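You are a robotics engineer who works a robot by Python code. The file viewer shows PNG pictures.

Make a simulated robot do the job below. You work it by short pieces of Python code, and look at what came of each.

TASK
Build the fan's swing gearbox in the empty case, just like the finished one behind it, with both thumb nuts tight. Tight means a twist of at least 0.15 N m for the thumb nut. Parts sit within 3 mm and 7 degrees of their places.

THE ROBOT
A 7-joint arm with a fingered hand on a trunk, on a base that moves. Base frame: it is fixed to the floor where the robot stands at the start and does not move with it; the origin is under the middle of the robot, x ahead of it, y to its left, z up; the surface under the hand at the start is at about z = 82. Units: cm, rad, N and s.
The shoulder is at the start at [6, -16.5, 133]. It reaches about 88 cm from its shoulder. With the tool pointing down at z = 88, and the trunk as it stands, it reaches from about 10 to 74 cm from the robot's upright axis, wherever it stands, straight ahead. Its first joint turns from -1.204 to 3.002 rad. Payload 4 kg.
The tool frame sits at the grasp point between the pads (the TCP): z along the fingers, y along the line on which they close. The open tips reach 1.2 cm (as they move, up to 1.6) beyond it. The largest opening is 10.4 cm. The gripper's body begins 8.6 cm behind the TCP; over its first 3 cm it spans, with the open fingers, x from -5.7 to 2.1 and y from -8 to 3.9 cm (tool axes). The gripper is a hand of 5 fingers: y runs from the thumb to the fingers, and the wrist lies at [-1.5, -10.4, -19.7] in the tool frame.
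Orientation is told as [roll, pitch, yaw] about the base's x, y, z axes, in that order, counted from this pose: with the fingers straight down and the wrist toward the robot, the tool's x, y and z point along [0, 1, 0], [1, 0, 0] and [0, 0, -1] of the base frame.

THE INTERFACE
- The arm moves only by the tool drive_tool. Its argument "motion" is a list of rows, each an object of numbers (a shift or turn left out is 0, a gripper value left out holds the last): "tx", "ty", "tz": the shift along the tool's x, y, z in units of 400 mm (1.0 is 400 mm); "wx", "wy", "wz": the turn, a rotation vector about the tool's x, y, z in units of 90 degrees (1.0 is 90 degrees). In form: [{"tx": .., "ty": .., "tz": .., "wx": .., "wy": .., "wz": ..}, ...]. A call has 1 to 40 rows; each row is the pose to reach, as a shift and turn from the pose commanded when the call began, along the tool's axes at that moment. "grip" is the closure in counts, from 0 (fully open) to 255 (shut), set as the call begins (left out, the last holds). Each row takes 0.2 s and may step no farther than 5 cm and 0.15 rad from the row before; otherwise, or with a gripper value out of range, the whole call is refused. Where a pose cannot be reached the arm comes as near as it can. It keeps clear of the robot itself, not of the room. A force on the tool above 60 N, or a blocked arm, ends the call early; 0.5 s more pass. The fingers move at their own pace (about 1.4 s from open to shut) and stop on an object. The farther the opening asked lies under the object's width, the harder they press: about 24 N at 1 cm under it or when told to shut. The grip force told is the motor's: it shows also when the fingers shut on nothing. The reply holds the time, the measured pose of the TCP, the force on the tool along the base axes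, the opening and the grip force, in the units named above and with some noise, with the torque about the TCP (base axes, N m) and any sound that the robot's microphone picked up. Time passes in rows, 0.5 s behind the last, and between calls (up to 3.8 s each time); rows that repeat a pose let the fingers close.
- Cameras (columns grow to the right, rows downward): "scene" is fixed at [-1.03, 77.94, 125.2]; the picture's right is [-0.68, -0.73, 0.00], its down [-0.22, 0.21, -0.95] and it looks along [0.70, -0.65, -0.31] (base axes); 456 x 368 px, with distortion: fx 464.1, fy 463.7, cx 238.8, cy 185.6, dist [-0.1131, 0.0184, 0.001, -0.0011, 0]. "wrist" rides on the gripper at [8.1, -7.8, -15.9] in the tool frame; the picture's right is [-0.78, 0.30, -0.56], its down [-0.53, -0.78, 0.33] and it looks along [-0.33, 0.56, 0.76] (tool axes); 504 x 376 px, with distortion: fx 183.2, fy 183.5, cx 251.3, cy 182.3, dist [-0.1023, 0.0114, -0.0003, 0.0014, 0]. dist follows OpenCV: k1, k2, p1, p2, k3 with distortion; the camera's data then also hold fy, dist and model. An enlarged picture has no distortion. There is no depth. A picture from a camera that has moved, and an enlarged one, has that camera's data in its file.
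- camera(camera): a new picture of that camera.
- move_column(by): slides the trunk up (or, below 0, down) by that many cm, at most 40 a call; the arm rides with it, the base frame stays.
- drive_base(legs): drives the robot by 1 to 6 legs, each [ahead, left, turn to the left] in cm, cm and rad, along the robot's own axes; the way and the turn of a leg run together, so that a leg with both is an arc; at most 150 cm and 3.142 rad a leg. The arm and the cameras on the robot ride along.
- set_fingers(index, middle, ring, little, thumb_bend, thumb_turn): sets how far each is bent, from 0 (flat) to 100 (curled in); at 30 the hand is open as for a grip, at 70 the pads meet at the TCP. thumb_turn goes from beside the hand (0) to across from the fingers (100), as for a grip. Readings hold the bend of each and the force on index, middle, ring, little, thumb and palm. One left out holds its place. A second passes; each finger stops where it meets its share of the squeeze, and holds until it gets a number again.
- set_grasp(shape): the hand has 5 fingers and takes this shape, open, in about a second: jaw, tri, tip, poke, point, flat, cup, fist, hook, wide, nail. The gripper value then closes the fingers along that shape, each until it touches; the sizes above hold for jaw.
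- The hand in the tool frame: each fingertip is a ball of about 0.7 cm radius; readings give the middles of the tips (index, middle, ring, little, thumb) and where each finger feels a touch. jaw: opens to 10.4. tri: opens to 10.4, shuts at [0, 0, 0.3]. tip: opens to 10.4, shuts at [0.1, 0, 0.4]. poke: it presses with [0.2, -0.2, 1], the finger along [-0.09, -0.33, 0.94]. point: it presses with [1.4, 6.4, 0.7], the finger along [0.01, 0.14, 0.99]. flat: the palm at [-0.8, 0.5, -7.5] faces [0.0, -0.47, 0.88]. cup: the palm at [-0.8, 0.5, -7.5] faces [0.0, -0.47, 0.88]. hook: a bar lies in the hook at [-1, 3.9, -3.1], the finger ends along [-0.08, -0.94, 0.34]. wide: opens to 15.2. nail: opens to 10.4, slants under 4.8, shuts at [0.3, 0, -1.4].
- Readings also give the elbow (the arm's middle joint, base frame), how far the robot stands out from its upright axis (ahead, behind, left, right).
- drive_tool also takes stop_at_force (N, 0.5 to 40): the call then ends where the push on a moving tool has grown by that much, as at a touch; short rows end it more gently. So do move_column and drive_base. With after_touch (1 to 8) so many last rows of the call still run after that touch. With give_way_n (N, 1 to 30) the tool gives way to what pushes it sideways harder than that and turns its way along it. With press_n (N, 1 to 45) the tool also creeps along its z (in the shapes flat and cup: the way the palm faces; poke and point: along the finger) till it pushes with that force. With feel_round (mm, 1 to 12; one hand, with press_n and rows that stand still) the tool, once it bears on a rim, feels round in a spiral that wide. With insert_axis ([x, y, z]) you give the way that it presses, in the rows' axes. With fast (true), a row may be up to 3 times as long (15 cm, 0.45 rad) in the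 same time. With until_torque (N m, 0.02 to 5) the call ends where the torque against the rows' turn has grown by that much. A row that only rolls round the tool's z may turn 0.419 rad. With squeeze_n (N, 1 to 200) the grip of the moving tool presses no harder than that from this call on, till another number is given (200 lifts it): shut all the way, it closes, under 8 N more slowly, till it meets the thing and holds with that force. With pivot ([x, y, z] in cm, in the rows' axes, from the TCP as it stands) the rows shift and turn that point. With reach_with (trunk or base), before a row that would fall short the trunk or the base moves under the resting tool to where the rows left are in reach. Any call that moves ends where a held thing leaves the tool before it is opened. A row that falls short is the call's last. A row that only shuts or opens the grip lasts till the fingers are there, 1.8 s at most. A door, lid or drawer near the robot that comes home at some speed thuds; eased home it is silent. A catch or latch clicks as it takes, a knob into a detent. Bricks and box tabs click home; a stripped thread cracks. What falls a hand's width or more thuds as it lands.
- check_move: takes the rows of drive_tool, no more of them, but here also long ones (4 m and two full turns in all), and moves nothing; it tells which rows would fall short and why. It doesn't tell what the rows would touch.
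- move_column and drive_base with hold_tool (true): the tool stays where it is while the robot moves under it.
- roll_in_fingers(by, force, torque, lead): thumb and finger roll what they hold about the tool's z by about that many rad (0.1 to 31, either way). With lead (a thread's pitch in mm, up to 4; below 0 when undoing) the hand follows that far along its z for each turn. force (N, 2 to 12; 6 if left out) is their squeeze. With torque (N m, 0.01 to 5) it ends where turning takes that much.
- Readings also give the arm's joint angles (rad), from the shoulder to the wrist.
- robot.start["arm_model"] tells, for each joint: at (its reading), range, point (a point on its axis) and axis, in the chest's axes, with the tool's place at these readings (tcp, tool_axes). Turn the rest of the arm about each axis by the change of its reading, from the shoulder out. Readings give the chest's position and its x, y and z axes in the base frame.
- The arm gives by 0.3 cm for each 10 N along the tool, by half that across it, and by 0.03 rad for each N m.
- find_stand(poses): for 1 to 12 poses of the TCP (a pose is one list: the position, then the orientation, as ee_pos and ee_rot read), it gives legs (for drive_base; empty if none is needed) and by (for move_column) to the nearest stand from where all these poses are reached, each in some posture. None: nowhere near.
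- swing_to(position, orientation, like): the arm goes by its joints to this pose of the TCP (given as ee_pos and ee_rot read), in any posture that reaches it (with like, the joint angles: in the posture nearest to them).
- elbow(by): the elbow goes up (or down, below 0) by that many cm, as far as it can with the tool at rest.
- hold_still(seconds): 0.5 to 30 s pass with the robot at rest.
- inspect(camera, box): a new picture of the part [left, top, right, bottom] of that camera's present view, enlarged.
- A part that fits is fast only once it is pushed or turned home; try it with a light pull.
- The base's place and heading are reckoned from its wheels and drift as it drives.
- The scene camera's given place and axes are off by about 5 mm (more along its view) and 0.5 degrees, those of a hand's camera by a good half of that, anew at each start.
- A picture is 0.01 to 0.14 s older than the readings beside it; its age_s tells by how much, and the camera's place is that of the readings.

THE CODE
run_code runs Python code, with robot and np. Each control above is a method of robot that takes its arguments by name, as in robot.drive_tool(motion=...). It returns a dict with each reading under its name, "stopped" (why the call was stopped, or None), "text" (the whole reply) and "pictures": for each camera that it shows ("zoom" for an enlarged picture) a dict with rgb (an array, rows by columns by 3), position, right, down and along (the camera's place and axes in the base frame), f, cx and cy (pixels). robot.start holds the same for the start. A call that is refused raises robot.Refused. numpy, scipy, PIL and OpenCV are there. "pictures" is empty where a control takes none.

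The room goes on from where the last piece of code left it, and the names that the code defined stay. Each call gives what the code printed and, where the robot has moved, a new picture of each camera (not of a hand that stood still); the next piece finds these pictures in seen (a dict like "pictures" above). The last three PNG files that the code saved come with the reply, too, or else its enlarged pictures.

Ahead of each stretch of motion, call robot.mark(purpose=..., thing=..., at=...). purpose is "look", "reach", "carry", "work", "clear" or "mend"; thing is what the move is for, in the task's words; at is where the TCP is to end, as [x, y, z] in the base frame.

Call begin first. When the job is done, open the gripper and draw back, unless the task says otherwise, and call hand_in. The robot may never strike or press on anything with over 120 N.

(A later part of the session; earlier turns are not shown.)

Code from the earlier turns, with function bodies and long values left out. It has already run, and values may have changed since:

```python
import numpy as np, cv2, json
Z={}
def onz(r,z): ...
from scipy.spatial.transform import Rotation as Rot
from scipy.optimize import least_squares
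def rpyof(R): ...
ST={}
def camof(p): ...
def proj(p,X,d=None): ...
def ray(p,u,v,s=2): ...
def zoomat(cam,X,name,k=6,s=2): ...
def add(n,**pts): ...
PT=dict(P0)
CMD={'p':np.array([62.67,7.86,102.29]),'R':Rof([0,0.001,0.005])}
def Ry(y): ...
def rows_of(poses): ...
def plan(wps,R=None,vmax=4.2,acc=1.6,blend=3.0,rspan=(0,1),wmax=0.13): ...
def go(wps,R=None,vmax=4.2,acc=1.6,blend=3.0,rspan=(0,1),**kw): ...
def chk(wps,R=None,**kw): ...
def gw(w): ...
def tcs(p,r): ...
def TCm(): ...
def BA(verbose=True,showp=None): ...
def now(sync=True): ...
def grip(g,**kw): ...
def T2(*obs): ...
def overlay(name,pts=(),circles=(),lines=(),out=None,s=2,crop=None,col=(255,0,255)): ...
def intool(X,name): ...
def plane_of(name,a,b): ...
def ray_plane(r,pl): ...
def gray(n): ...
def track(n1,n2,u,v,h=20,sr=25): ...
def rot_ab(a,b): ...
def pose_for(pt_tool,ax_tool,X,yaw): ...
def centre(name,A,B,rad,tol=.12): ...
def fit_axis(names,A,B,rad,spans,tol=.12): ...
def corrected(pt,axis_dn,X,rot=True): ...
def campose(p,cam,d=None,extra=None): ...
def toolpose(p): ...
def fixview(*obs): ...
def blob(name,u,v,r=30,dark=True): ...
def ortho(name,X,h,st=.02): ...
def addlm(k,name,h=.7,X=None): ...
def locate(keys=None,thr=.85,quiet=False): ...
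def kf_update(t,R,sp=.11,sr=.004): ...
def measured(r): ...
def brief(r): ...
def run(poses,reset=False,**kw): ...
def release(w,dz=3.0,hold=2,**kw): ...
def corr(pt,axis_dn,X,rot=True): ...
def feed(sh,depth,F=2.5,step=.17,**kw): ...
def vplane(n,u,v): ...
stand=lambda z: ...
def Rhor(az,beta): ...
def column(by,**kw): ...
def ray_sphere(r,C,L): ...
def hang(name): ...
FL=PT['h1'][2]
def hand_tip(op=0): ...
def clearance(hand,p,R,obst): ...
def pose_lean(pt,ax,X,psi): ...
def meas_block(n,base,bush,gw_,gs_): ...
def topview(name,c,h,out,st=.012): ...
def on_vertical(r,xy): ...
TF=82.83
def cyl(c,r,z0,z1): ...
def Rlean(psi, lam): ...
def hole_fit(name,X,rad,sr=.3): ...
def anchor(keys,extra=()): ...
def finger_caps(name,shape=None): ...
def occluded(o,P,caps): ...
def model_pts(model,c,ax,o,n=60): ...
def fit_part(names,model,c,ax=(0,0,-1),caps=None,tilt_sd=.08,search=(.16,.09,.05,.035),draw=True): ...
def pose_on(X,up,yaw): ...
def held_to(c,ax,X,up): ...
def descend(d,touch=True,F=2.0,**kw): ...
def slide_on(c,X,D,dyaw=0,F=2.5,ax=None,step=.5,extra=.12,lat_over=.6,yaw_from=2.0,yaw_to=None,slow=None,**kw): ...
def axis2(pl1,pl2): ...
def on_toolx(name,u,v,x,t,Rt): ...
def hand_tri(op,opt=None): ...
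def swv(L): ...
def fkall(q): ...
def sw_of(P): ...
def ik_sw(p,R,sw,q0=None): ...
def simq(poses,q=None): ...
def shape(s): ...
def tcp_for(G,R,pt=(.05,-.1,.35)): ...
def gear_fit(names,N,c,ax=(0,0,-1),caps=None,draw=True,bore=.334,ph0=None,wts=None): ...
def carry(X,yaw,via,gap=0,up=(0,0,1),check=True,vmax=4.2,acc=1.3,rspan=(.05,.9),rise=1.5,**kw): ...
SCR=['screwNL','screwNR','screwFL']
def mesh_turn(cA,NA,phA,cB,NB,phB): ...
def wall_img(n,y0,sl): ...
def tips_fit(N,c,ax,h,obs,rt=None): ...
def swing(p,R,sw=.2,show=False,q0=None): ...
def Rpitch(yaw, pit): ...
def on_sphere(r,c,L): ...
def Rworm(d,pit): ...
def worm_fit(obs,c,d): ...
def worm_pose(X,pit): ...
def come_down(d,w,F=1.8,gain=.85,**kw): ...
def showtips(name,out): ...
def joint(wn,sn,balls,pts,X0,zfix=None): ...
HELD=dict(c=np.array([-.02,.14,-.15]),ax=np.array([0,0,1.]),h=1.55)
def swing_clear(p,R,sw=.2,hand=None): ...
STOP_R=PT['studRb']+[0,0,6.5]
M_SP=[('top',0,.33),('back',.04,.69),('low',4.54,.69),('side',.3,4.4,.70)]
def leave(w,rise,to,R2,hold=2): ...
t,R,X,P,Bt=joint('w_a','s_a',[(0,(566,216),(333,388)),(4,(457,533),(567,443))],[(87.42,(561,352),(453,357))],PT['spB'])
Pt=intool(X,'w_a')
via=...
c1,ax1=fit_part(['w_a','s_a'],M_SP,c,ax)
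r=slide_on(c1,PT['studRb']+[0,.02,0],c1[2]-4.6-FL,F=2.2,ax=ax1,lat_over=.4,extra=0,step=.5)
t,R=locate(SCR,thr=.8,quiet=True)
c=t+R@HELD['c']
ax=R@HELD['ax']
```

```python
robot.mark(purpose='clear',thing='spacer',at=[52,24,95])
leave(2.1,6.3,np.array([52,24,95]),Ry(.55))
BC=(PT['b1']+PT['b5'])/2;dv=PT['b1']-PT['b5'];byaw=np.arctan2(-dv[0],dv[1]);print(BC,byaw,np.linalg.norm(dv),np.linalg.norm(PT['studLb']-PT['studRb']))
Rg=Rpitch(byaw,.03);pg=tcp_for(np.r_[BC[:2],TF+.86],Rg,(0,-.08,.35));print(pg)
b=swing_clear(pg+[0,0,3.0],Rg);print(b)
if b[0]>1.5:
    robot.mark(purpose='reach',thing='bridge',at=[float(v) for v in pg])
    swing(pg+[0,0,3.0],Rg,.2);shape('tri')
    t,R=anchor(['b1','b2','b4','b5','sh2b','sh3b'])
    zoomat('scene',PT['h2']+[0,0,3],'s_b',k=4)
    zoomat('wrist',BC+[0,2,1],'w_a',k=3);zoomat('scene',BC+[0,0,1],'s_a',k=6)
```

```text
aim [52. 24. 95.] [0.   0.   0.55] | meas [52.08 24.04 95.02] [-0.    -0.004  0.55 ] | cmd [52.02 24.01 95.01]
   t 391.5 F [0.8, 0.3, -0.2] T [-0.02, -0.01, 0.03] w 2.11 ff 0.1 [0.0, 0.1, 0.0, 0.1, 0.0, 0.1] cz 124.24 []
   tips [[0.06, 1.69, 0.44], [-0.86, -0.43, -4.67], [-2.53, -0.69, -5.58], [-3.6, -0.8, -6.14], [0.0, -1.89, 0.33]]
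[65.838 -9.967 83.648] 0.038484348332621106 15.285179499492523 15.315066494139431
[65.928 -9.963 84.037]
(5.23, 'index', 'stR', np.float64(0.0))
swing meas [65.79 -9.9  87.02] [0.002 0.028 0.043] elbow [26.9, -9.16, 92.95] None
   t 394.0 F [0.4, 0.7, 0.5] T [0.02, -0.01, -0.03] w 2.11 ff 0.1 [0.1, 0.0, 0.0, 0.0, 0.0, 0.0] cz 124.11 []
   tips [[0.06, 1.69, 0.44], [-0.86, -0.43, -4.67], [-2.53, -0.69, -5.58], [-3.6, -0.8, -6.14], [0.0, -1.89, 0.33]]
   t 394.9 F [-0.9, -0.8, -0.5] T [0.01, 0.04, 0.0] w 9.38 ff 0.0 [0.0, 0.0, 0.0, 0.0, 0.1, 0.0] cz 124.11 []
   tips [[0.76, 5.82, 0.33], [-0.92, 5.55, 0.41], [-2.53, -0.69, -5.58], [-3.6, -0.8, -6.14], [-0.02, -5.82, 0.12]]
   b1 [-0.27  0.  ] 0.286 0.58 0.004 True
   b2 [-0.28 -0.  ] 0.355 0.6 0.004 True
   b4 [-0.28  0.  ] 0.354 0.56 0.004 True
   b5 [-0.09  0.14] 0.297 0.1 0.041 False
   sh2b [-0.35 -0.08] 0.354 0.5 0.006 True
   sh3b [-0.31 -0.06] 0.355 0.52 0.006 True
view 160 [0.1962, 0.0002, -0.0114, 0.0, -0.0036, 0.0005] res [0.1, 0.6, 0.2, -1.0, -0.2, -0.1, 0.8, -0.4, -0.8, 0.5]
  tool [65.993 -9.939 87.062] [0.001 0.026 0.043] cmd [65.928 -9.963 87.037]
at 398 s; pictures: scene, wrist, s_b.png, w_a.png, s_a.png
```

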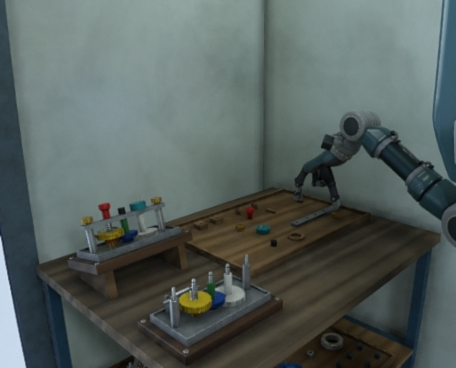

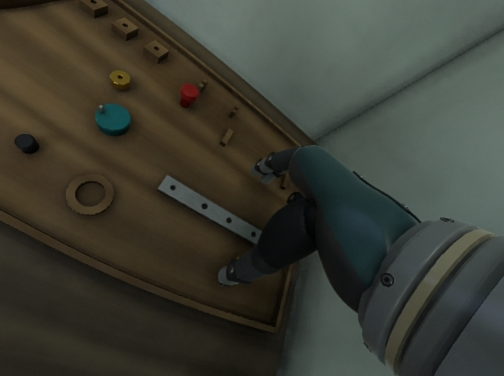

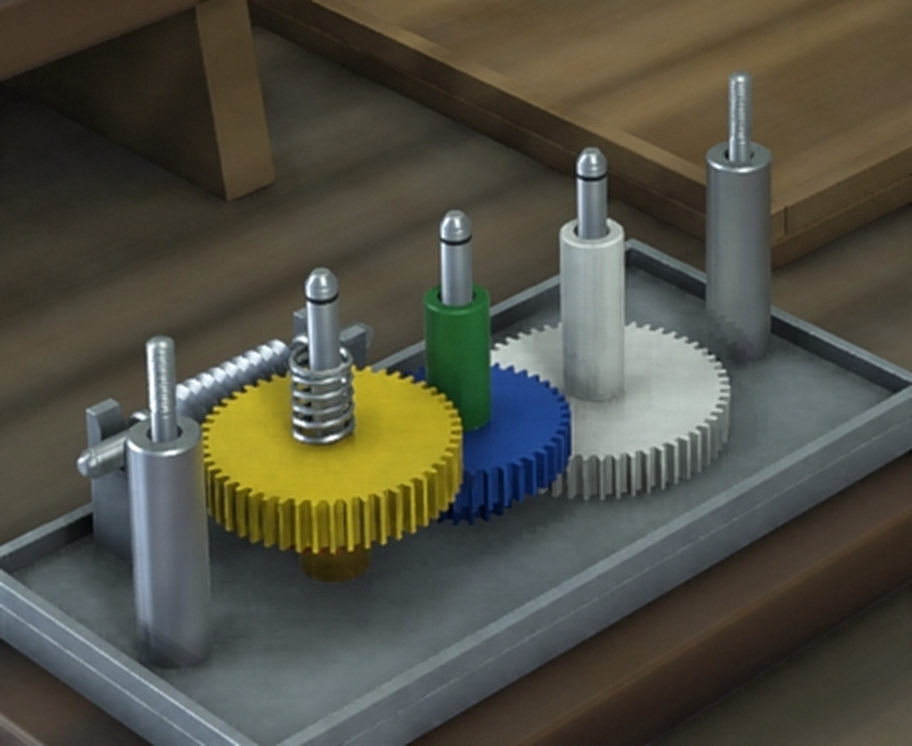

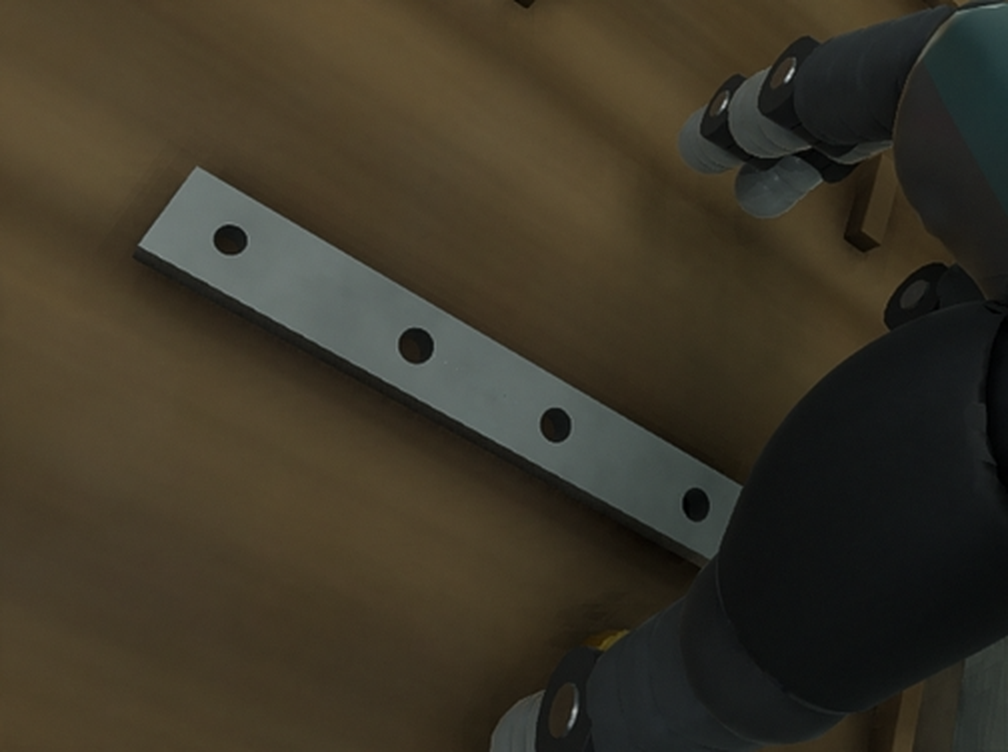

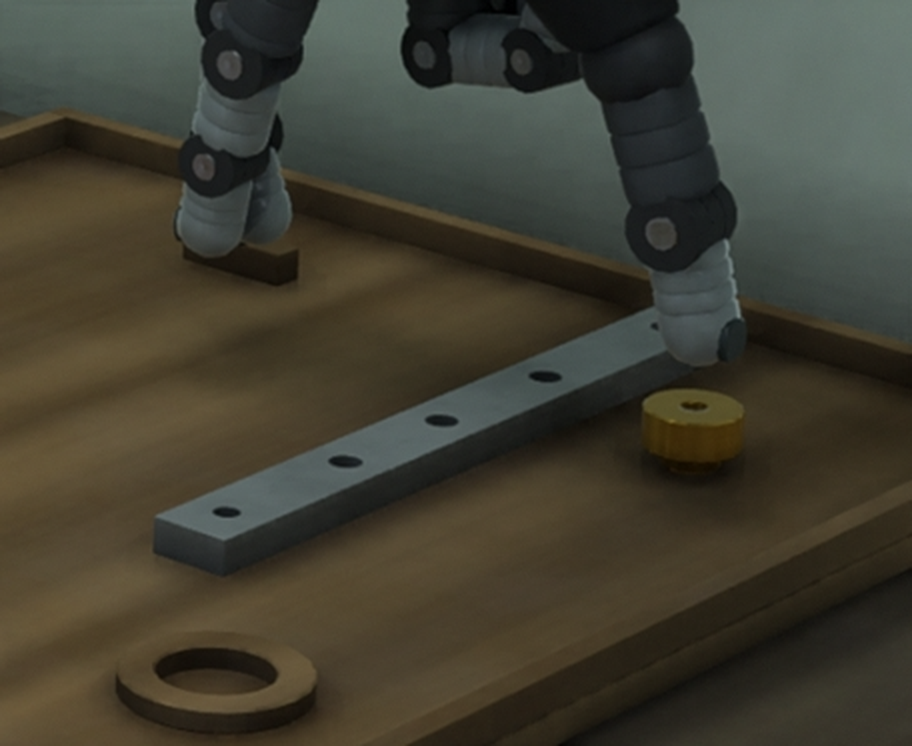

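```python
ex=dv/np.linalg.norm(dv);ey=np.cross(ex,[0,0,1.])
for uv in [(196,167),(138,245),(740,487),(712,561),(555,424)]:
    Q=onz(ray(Z['w_a'],*uv),83.65)-BC;print(uv,round(Q@ex,2),round(Q@ey,2))
print(on_vertical(ray(Z['w_a'],133,256),onz(ray(Z['w_a'],138,245),83.65)))
d=pg-t;print(d)
p0=CMD['p'].copy();D=-d[2];lat=d*[1,1,0]
zs=[.15,.45,.85,1.3,1.75,2.2,2.55,D-.25,D-.12,D,D+.08,D+.16,D+.24]
r=run([(p0+lat*min(1,z/1.2)-[0,0,z],CMD['R']) for z in zs],grip=gw(2.7),squeeze_n=20,stop_at_force=1.8);print(r['stopped'])
t,R=anchor(['b1','b2','b4','sh2b','sh3b'])
zoomat('wrist',BC+[0,1,1],'w_a',k=4);zoomat('scene',BC+[0,0,1],'s_a',k=10);print(intool(BC,'w_a'))
```

```text
(196, 167) 8.84 0.87
(138, 245) 8.85 -0.9
(740, 487) -4.18 0.87
(712, 561) -4.04 -0.9
(555, 424) 0.48 0.02
[64.602 -1.164 82.979]
[-0.065 -0.024 -3.024]
aim [65.86 -9.99 83.77] [0.    0.03  0.038] | meas [ 65.82 -10.01  84.07] [0.003 0.027 0.043] | cmd [65.86 -9.99 84.07]
   t 403.0 F [-0.4, 0.5, 0.3] T [-0.01, 0.01, 0.0] w 2.84 ff 0.1 [0.2, 0.1, 0.0, 0.0, 0.1, 0.0] cz 124.11 ["stopped in row 12: the force on the tool changed by as much as was asked; the commanded pose now lies on the row's line, as far along as the tool got"]
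   tips [[0.75, 2.1, 0.43], [-0.93, 2.12, 0.32], [-2.53, -0.69, -5.58], [-3.71, -0.85, -6.25], [-0.05, -2.17, 0.32]]
stopped in row 12: the force on the tool changed by as much as was asked; the commanded pose now lies on the row's line, as far along as the tool got
   b1 [-0.26  0.07] 0.288 0.59 0.004 True
   b2 [-0.28  0.07] 0.356 0.58 0.003 True
   b4 [0.08 0.09] 0.369 0.11 0.045 False
   sh3b [-0.21  0.04] 0.354 0.52 0.007 True
view 161 [0.2304, -0.0361, -0.0104, -0.0029, -0.0019, 0.0024] res [0.4, -0.1, 0.1, -0.5, -0.5, 0.4]
  tool [66.016 -9.984 84.096] [0.    0.026 0.044] cmd [65.863 -9.988 84.07 ]
[ 0.025 -0.166  0.452]
at 403 s; pictures: scene, wrist, w_a.png, s_a.png
```

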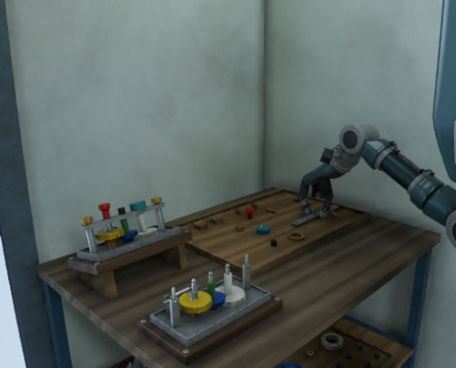

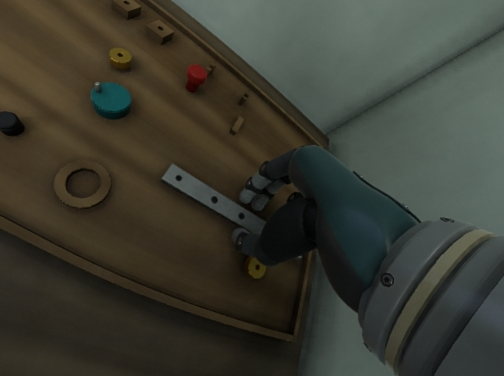

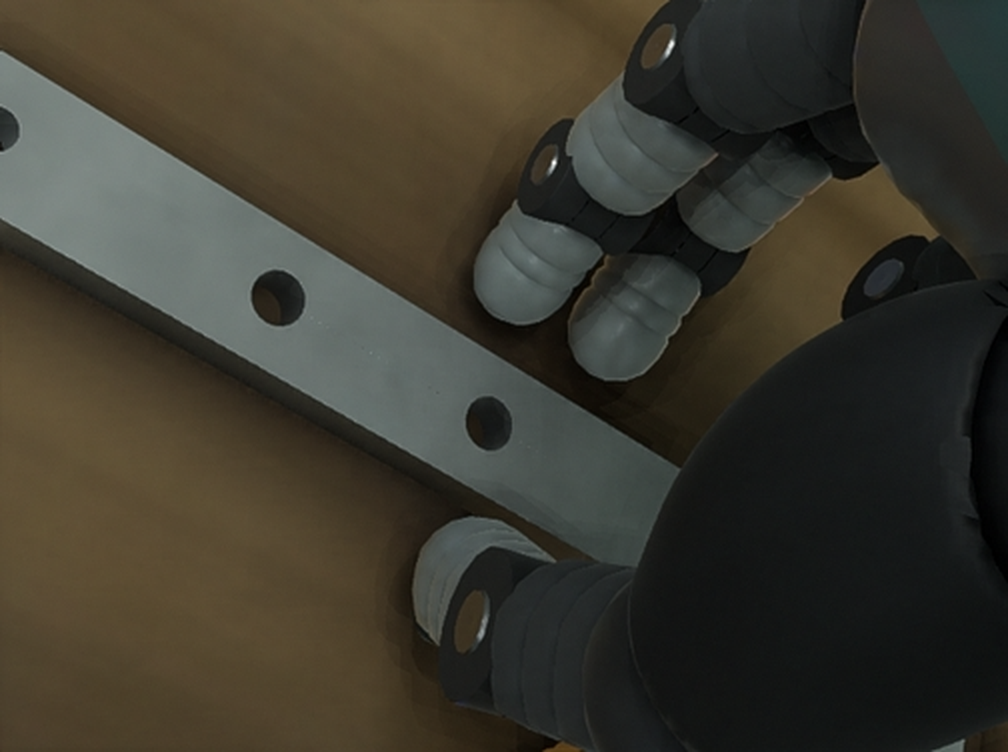

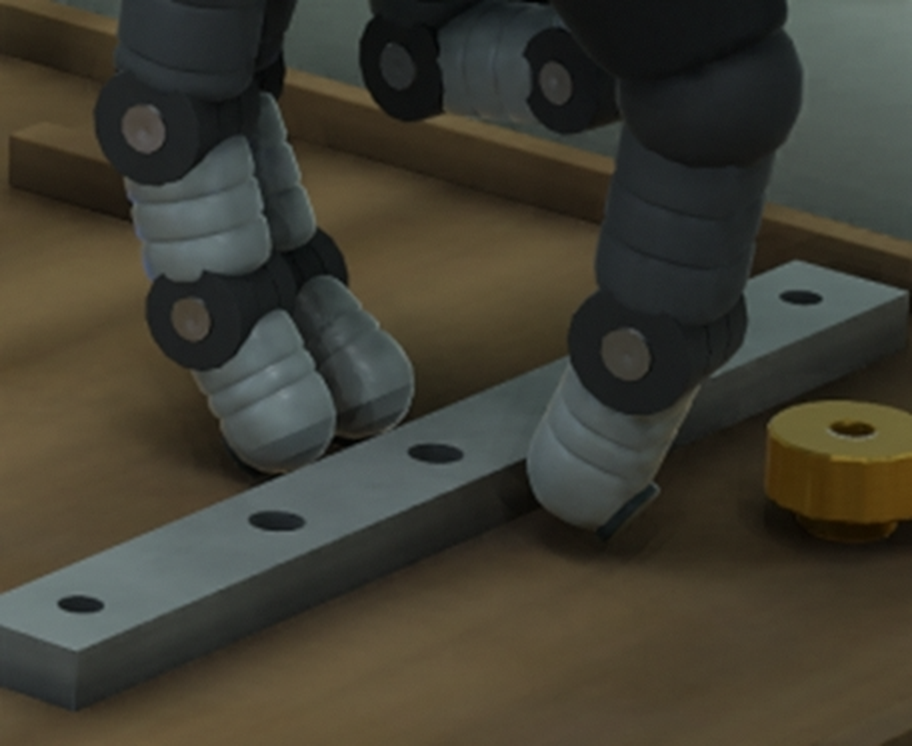

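```python
Rg=Rpitch(byaw-.004,.004)
r=run([(CMD['p']+[-.03,0,-.12],Rg)]*2)
t,R=anchor(['b1','b2','sh3b']);T=np.array(ST['fingertips']);print('ball heights',[round((t+R@T[i])[2]-83.65,2) for i in (0,1,4)],intool(BC,'lm_b2'))
```

```text
aim [65.83 -9.99 83.95] [0.    0.004 0.034] | meas [65.72 -9.91 83.94] [0.004 0.003 0.034] | cmd [65.83 -9.99 83.95]
   t 403.7 F [-0.3, 0.3, 1.0] T [0.03, -0.02, 0.03] w 2.84 ff 0.0 [0.1, 0.5, 0.0, 0.0, 0.1, 0.0] cz 124.11 ['touch: [-, [-1.33, 1.88, 1.14], -, -, -]']
   tips [[0.86, 2.02, 0.35], [-0.93, 2.12, 0.32], [-2.53, -0.69, -5.58], [-3.71, -0.85, -6.25], [-0.05, -2.17, 0.32]]
   b1 [-0.32  0.1 ] 0.286 0.58 0.004 True
   b2 [-0.33  0.1 ] 0.356 0.58 0.003 True
   sh3b [-0.38  0.02] 0.352 0.43 0.007 True
view 162 [0.2414, -0.0629, 0.0198, -0.0022, -0.0035, 0.0008] res [0.6, 0.2, -0.2, -0.7, -0.2, 0.2]
  tool [65.881 -9.976 84.043] [0.002 0.001 0.035] cmd [65.833 -9.988 83.95 ]
ball heights [np.float64(0.04), np.float64(0.07), np.float64(0.07)] [ 0.011 -0.043  0.394]
at 404 s; pictures: scene, wrist, 1774_zoom.png, 1776_zoom.png, 1778_zoom.png
```

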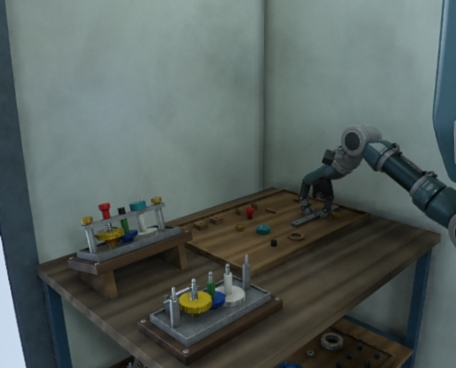

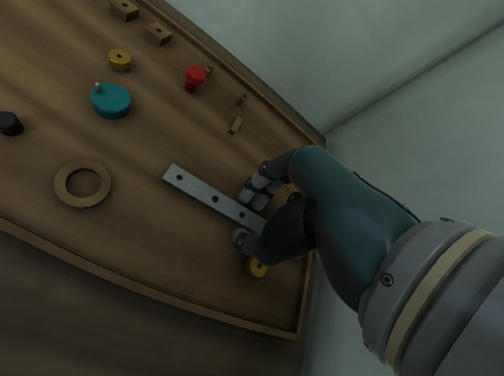

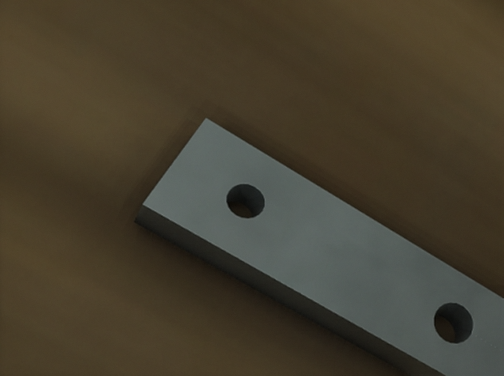

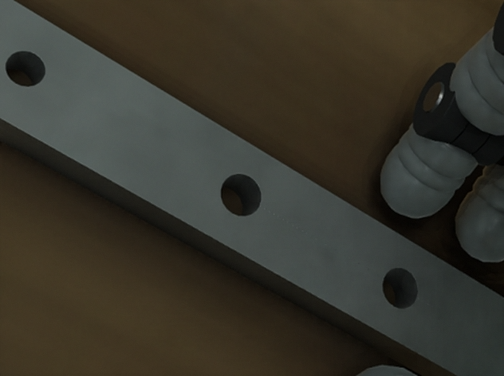

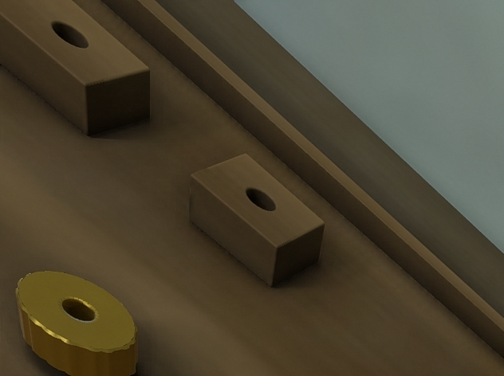

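```python
r=run([(CMD['p']+[0,0,-.05],CMD['R'])]*2,grip=255,squeeze_n=7.8)
zoomat('wrist',BC+[0,1,1],'w_a',k=4);zoomat('scene',BC+[0,0,1],'s_a',k=10)
```

```text
aim [65.83 -9.99 83.9 ] [0.    0.004 0.034] | meas [ 65.81 -10.03  84.03] [0.004 0.002 0.034] | cmd [65.83 -9.99 83.9 ]
   t 405.4 F [-0.6, -0.2, 3.3] T [-0.02, -0.01, 0.01] w 1.22 ff 7.8 [6.2, 4.0, 0.0, 0.0, 8.5, 0.0] cz 124.11 ['touch: [[0.72, 0.95, 0.71], [-0.85, 0.89, 0.38], -, -, [0.0, -1.0, 0.41]]']
   tips [[0.93, 1.2, 0.43], [-0.85, 1.29, 0.39], [-2.55, -0.71, -6.08], [-3.6, -0.8, -6.8], [0.03, -1.53, 0.3]]
at 405 s; pictures: scene, wrist, w_a.png, s_a.png
```

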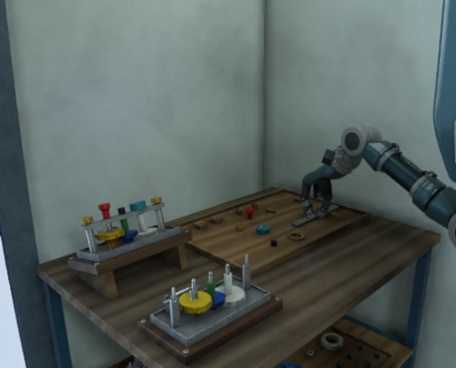

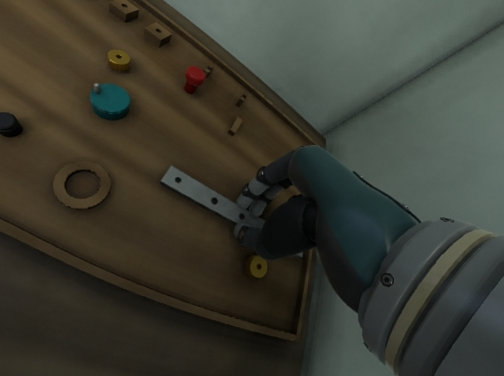

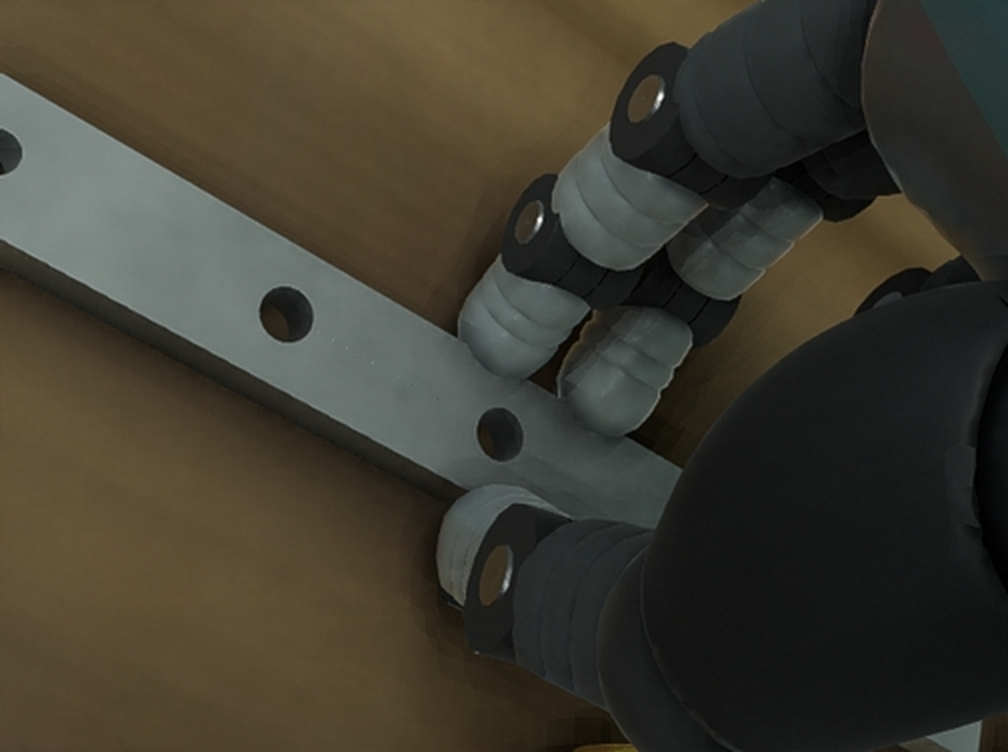

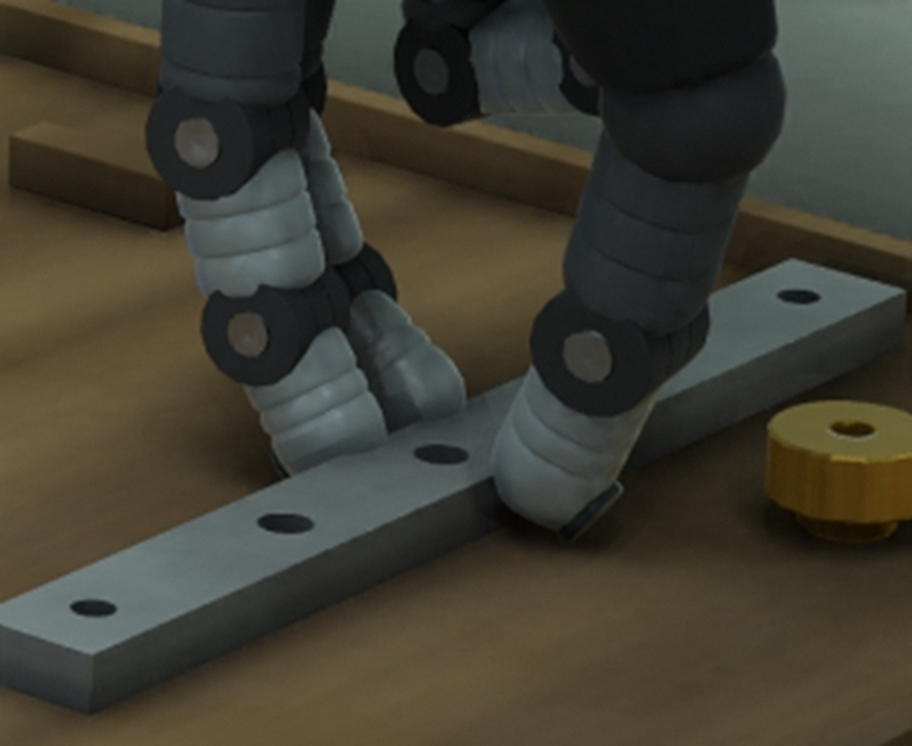

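```python
robot.mark(purpose='carry',thing='bridge',at=[49.75,36.63,90.3])
p0=CMD['p'].copy()
r=run([(p0+[0,0,z],CMD['R']) for z in (.2,.55,.95,1.2)])
zoomat('wrist',BC+[0,3,1],'w_a',k=3);zoomat('scene',BC+[0,0,1],'s_a',k=8)
```

```text
aim [65.83 -9.99 85.1 ] [0.    0.004 0.034] | meas [ 65.77 -10.02  85.12] [0.005 0.003 0.033] | cmd [ 65.81 -10.    85.11]
   t 406.7 F [0.3, 0.0, 0.2] T [0.03, -0.03, 0.0] w 0.66 ff 7.6 [2.3, 3.2, 0.0, 0.0, 6.5, 0.0] cz 124.11 ['touch: [[0.79, 0.34, 0.56], [-0.87, 0.52, 0.56], -, -, [-0.49, -1.24, 1.0]]']
   tips [[0.98, 0.89, 0.4], [-0.91, 0.95, 0.32], [-2.46, -0.44, -6.55], [-3.67, -0.45, -7.09], [0.08, -1.05, 0.31]]
at 407 s; pictures: scene, wrist, w_a.png, s_a.png
```

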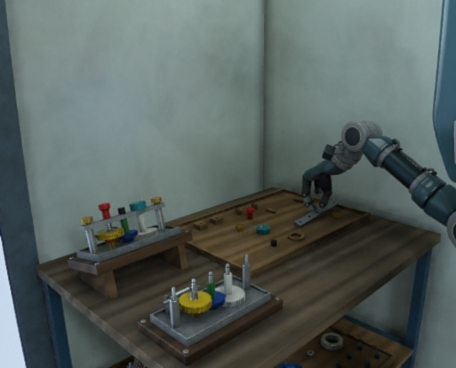

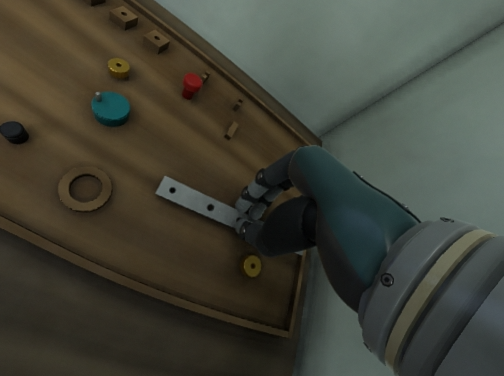

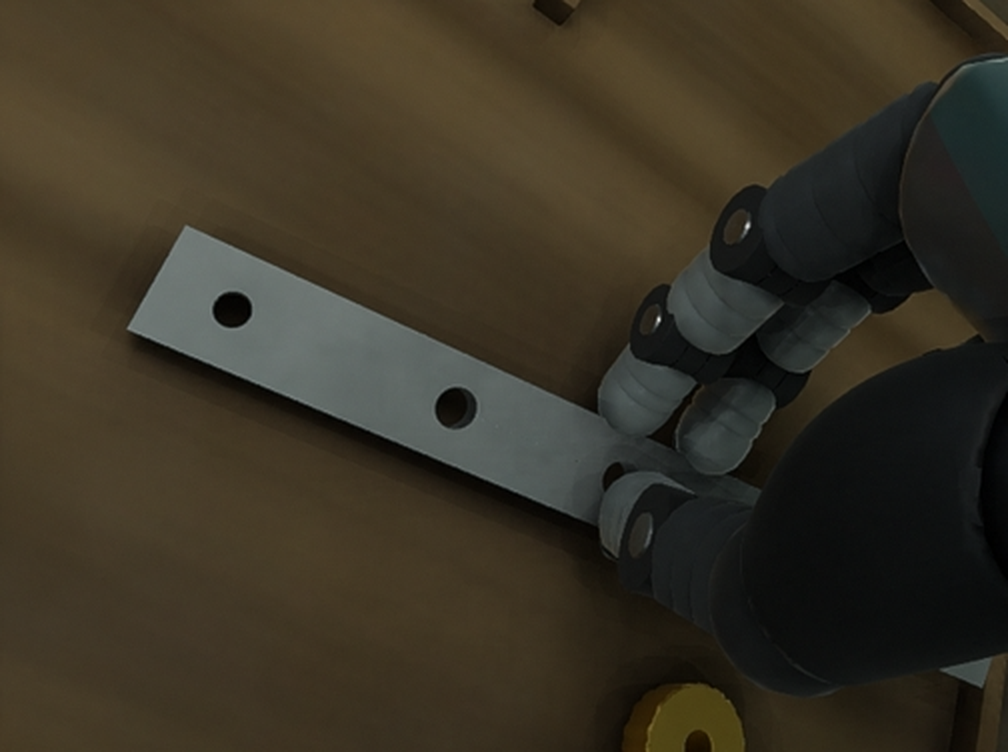

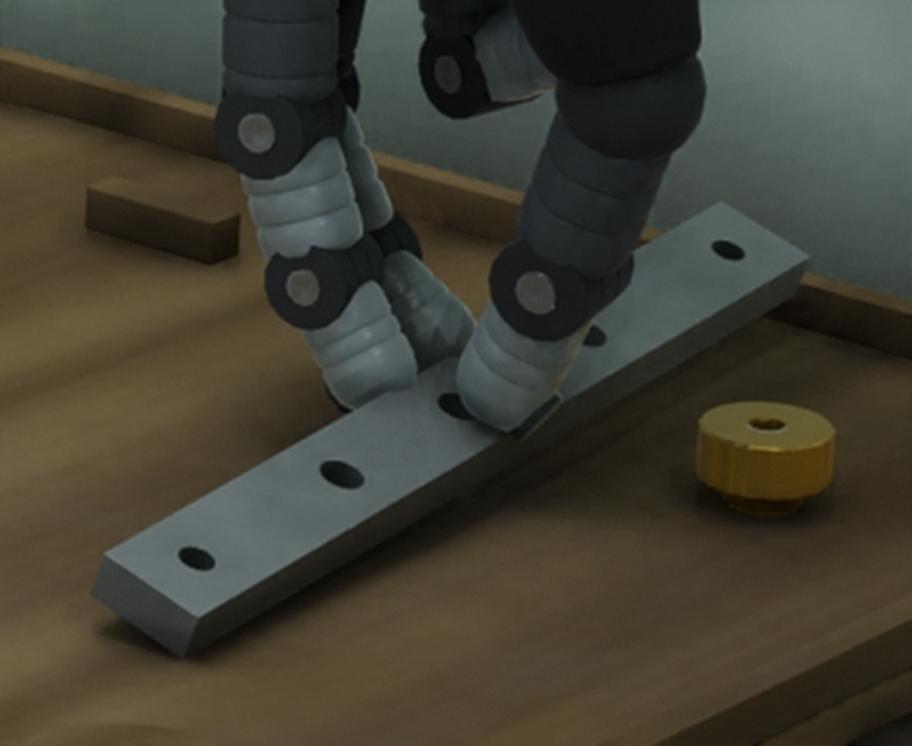

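```python
HB={'b1':(7.65,0,0),'b2':(3.75,0,0),'b3':(.45,0,0),'b4':(-3.25,0,0),'b5':(-7.65,0,0),
 'LF':(8.85,.885,0),'LN':(8.85,-.885,0),'RF':(-8.85,.885,0),'RN':(-8.85,-.885,0),'lf':(8.85,.885,.8),'ln':(8.85,-.885,.8),'rf':(-8.85,.885,.8),'rn':(-8.85,-.885,.8)}
# bar frame: x along the bar to the left, y away from the robot, z down; origin = middle of its top face
def bar_fit(obs,c0,R0b,wts=None):
    def pose(x): return c0+x[:3],Rot.from_rotvec(x[3:]).as_matrix()@R0b
    def res(x):
        c,R=pose(x);return np.concatenate([(2*proj(Z[n],c+R@np.array(HB[k]))-np.array([u,v])) for n,k,u,v in obs]+[x[3:]*1.])
    f=least_squares(res,np.zeros(6),loss='soft_l1',f_scale=2);c,R=pose(f.x)
    print('bar',c.round(3),rpyof(R).round(4),'res',f.fun[:-3].round(1).tolist());return c,R
obs=[('s_a','LF',107,555),('s_a','LN',198,618),('s_a','RF',721,202),('s_a','RN',809,258),('s_a','lf',93,594),('s_a','ln',184,657),('s_a','rn',796,291),('s_a','b1',196,558),('s_a','b2',342,474),('s_a','b5',728,250),
 ('w_a','LF',185,226),('w_a','LN',127,329),('w_a','b1',232,309),('w_a','b2',455,407)]
cb,Rb=bar_fit(obs,BC,Ry(byaw))
for k in ['ln','lf','rn','rf','RN','RF']: print(k,(cb+Rb@np.array(HB[k])).round(2))
zoomat('scene',np.array([66.5,-19.5,83.7]),'s_b',k=12)
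zoomat('wrist',np.array([66.,-19.5,83.7]),'w_b',k=6)
for n in ['s_b','w_b']: overlay(n,lines=[([60,-20.02,83.68],[74,-19.46,83.68]),([60,-20.62,83.68],[74,-20.06,83.68])])
```

```text
bar [ 65.329 -10.005  84.438] [-0.056 -0.34   0.125] res [0.9, -1.3, 2.9, -0.2, 0.8, -1.0, 0.7, -2.0, 0.0, 1.4, 1.5, 2.5, -2.2, 3.8, 4.0, 0.8, 2.1, 0.6, 0.1, 0.3, 0.8, -13.3, 0.1, -14.7, 0.2, -11.9, -1.1, -9.0]
ln [63.83 -1.33 82.92]
lf [65.49 -1.12 83.51]
rn [ 65.71 -18.91  83.86]
rf [ 67.36 -18.7   84.45]
RN [ 65.44 -18.9   84.61]
RF [ 67.09 -18.69  85.2 ]
at 407 s; pictures: s_b.png, w_b.png
```

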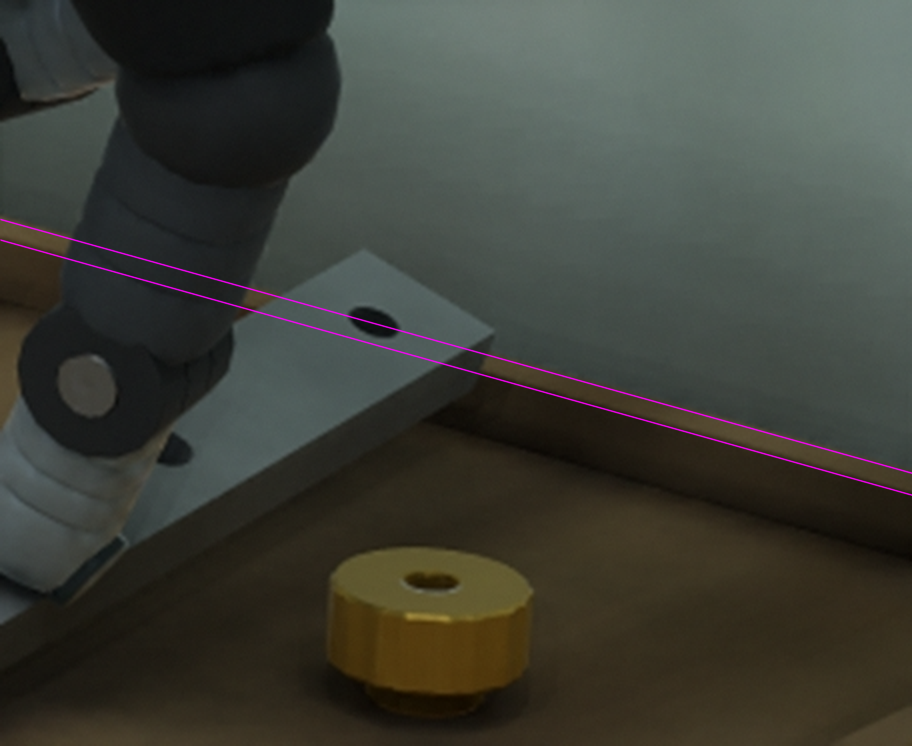

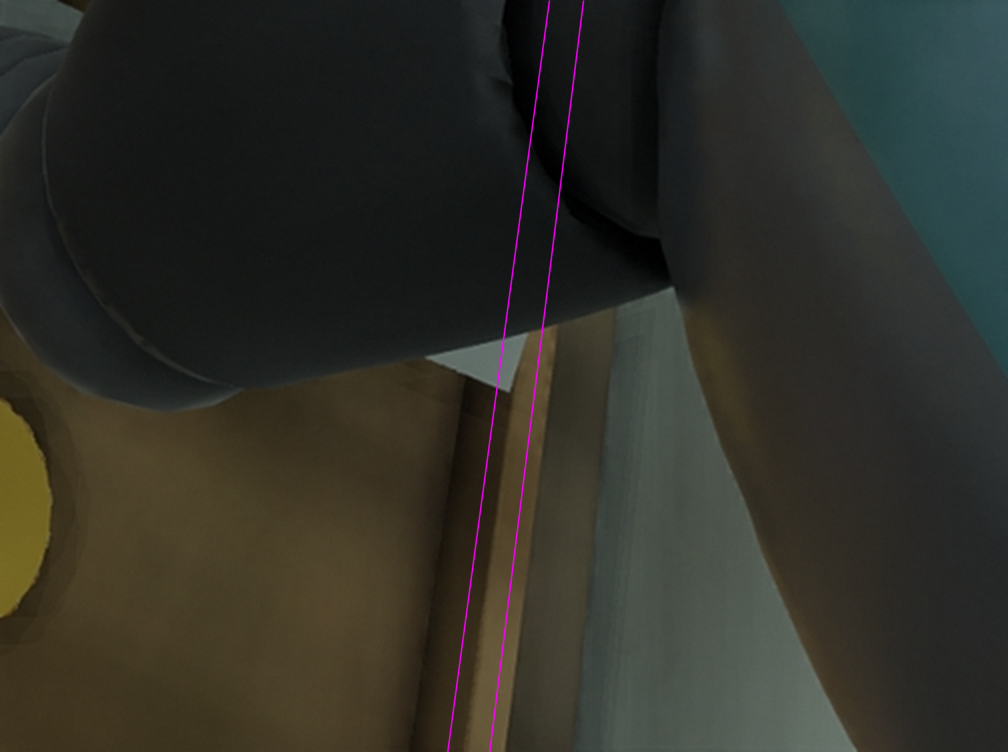

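```python
robot.mark(purpose='mend',thing='bridge',at=[67.0,-11.7,85.05])
p0=CMD['p'].copy()
r=run([(p0+d,CMD['R']) for d in ([0,0,.2],[.1,-.15,.42],[.4,-.55,.5],[.8,-1.15,.5],[1.1,-1.6,.42],[1.2,-1.7,.2],[1.2,-1.7,0],[1.2,-1.7,-.08])],stop_at_force=2)
print(r['stopped'])
t,R=anchor(['sh1b','sh2b','sh3b'])
zoomat('wrist',BC+[1,1.5,1],'w_a',k=3);zoomat('scene',BC+[1.2,-1.7,1],'s_a',k=8)
```

```text
aim [ 67.01 -11.7   85.03] [0.002 0.004 0.034] | meas [ 67.05 -11.64  85.02] [0.005 0.003 0.032] | cmd [ 67.02 -11.68  85.03]
   t 408.6 F [0.7, 1.5, 0.0] T [0.01, 0.0, 0.03] w 0.57 ff 8.3 [3.0, 3.4, 0.0, 0.0, 7.6, 0.0] cz 124.11 ['touch: [[0.91, 0.31, 0.59], [-0.87, 0.41, 0.46], -, -, [-0.44, -1.21, 1.11]]']
   tips [[0.98, 0.89, 0.4], [-0.87, 0.82, 0.26], [-2.46, -0.44, -6.55], [-3.67, -0.45, -7.09], [0.08, -1.05, 0.31]]
None
   sh3b [-0.08  0.11] 0.355 0.52 0.007 True
view 165 [0.039, -0.0554, 0.0005, -0.001, -0.0007, -0.0019] res [0.2, 0.0]
  tool [ 67.01  -11.664  85.052] [0.004 0.003 0.03 ] cmd [ 67.021 -11.684  85.029]
at 409 s; pictures: scene, wrist, w_a.png, s_a.png
```

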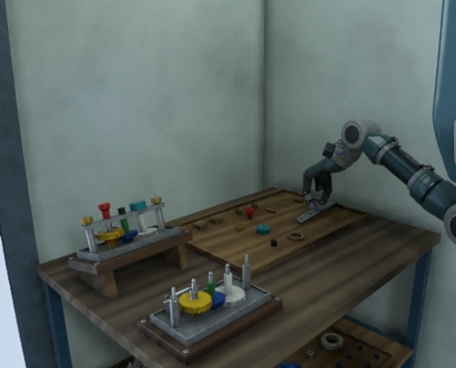

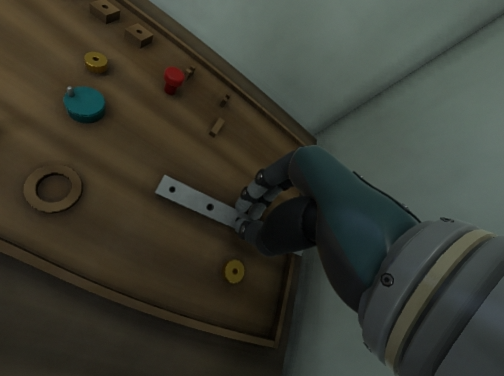

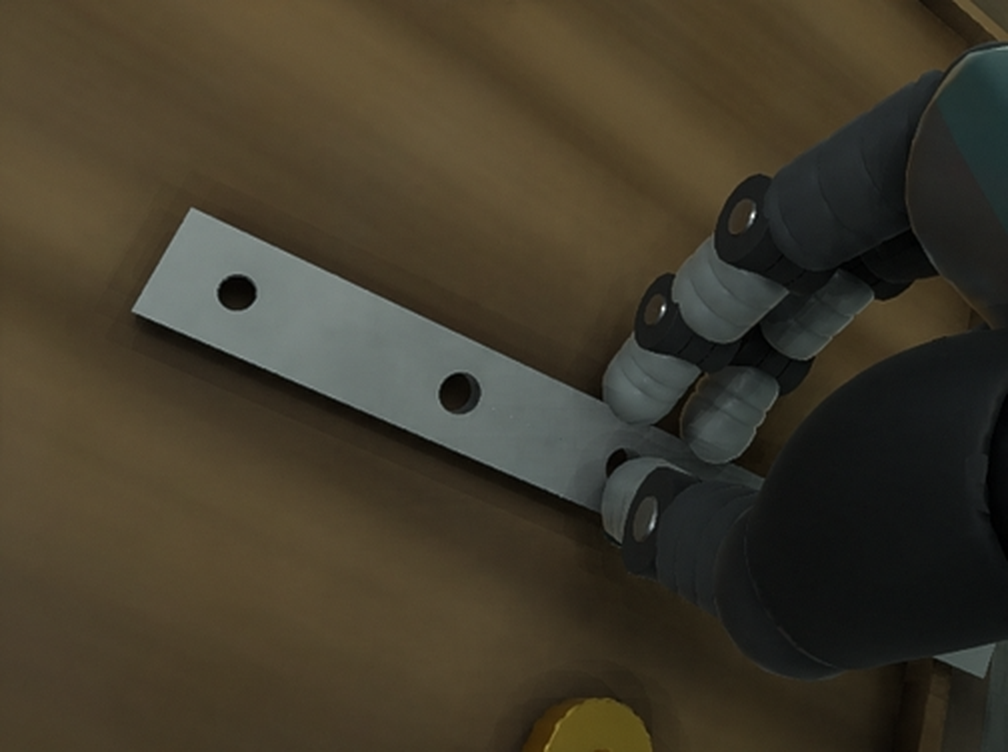

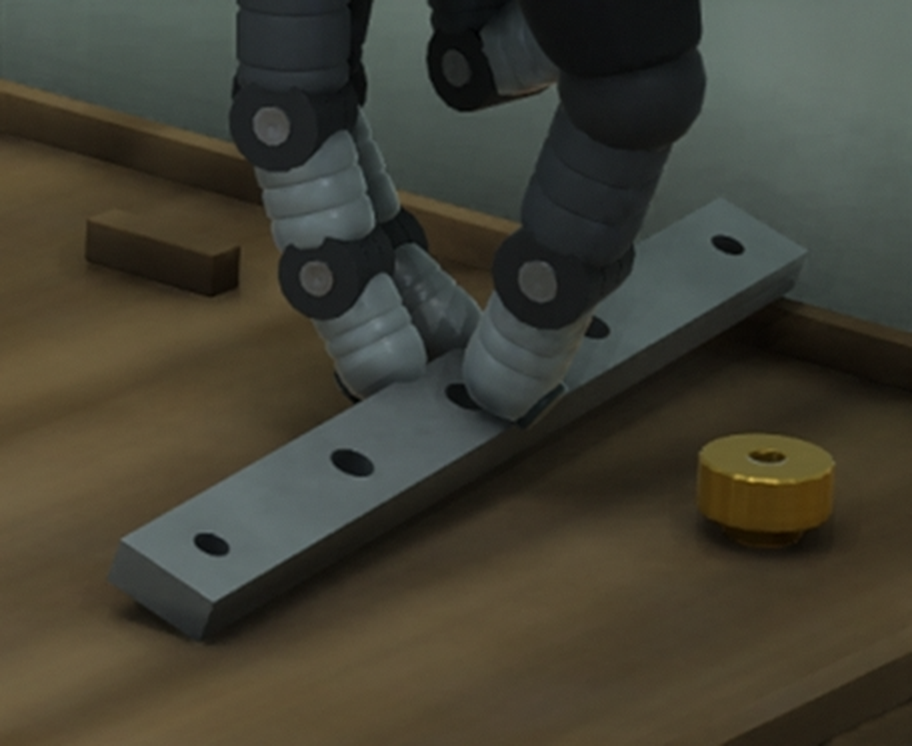

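```python
p0=CMD['p'].copy()
r=run([(p0+[0,0,-.1],CMD['R']),(p0+[0,0,-.15],CMD['R'])],grip=gw(3.0),squeeze_n=20)
t,R=anchor(['sh1b','sh2b','sh3b'])
zoomat('wrist',BC+[1,1.5,1],'w_a',k=3);zoomat('scene',BC+[1.2,-1.7,1],'s_a',k=8)
```

```text
aim [ 67.02 -11.68  84.88] [0.003 0.003 0.034] | meas [ 66.86 -11.72  84.87] [0.005 0.005 0.033] | cmd [ 67.02 -11.68  84.88]
   t 409.6 F [-0.5, -0.5, 0.4] T [0.01, -0.02, 0.01] w 2.27 ff 0.0 [0.0, 0.1, 0.0, 0.1, 0.0, 0.0] cz 124.11 []
   tips [[0.89, 1.82, 0.4], [-0.78, 1.8, 0.4], [-2.44, -0.59, -6.29], [-3.7, -0.59, -6.95], [0.01, -2.06, 0.26]]
   sh3b [-0.1  -0.01] 0.356 0.52 0.008 True
view 166 [0.024, -0.0136, 0.0185, 0.0001, -0.0009, -0.0007] res [0.1, -0.1]
  tool [ 66.818 -11.741  84.926] [0.006 0.005 0.031] cmd [ 67.021 -11.684  84.879]
at 410 s; pictures: scene, wrist, w_a.png, s_a.png
```

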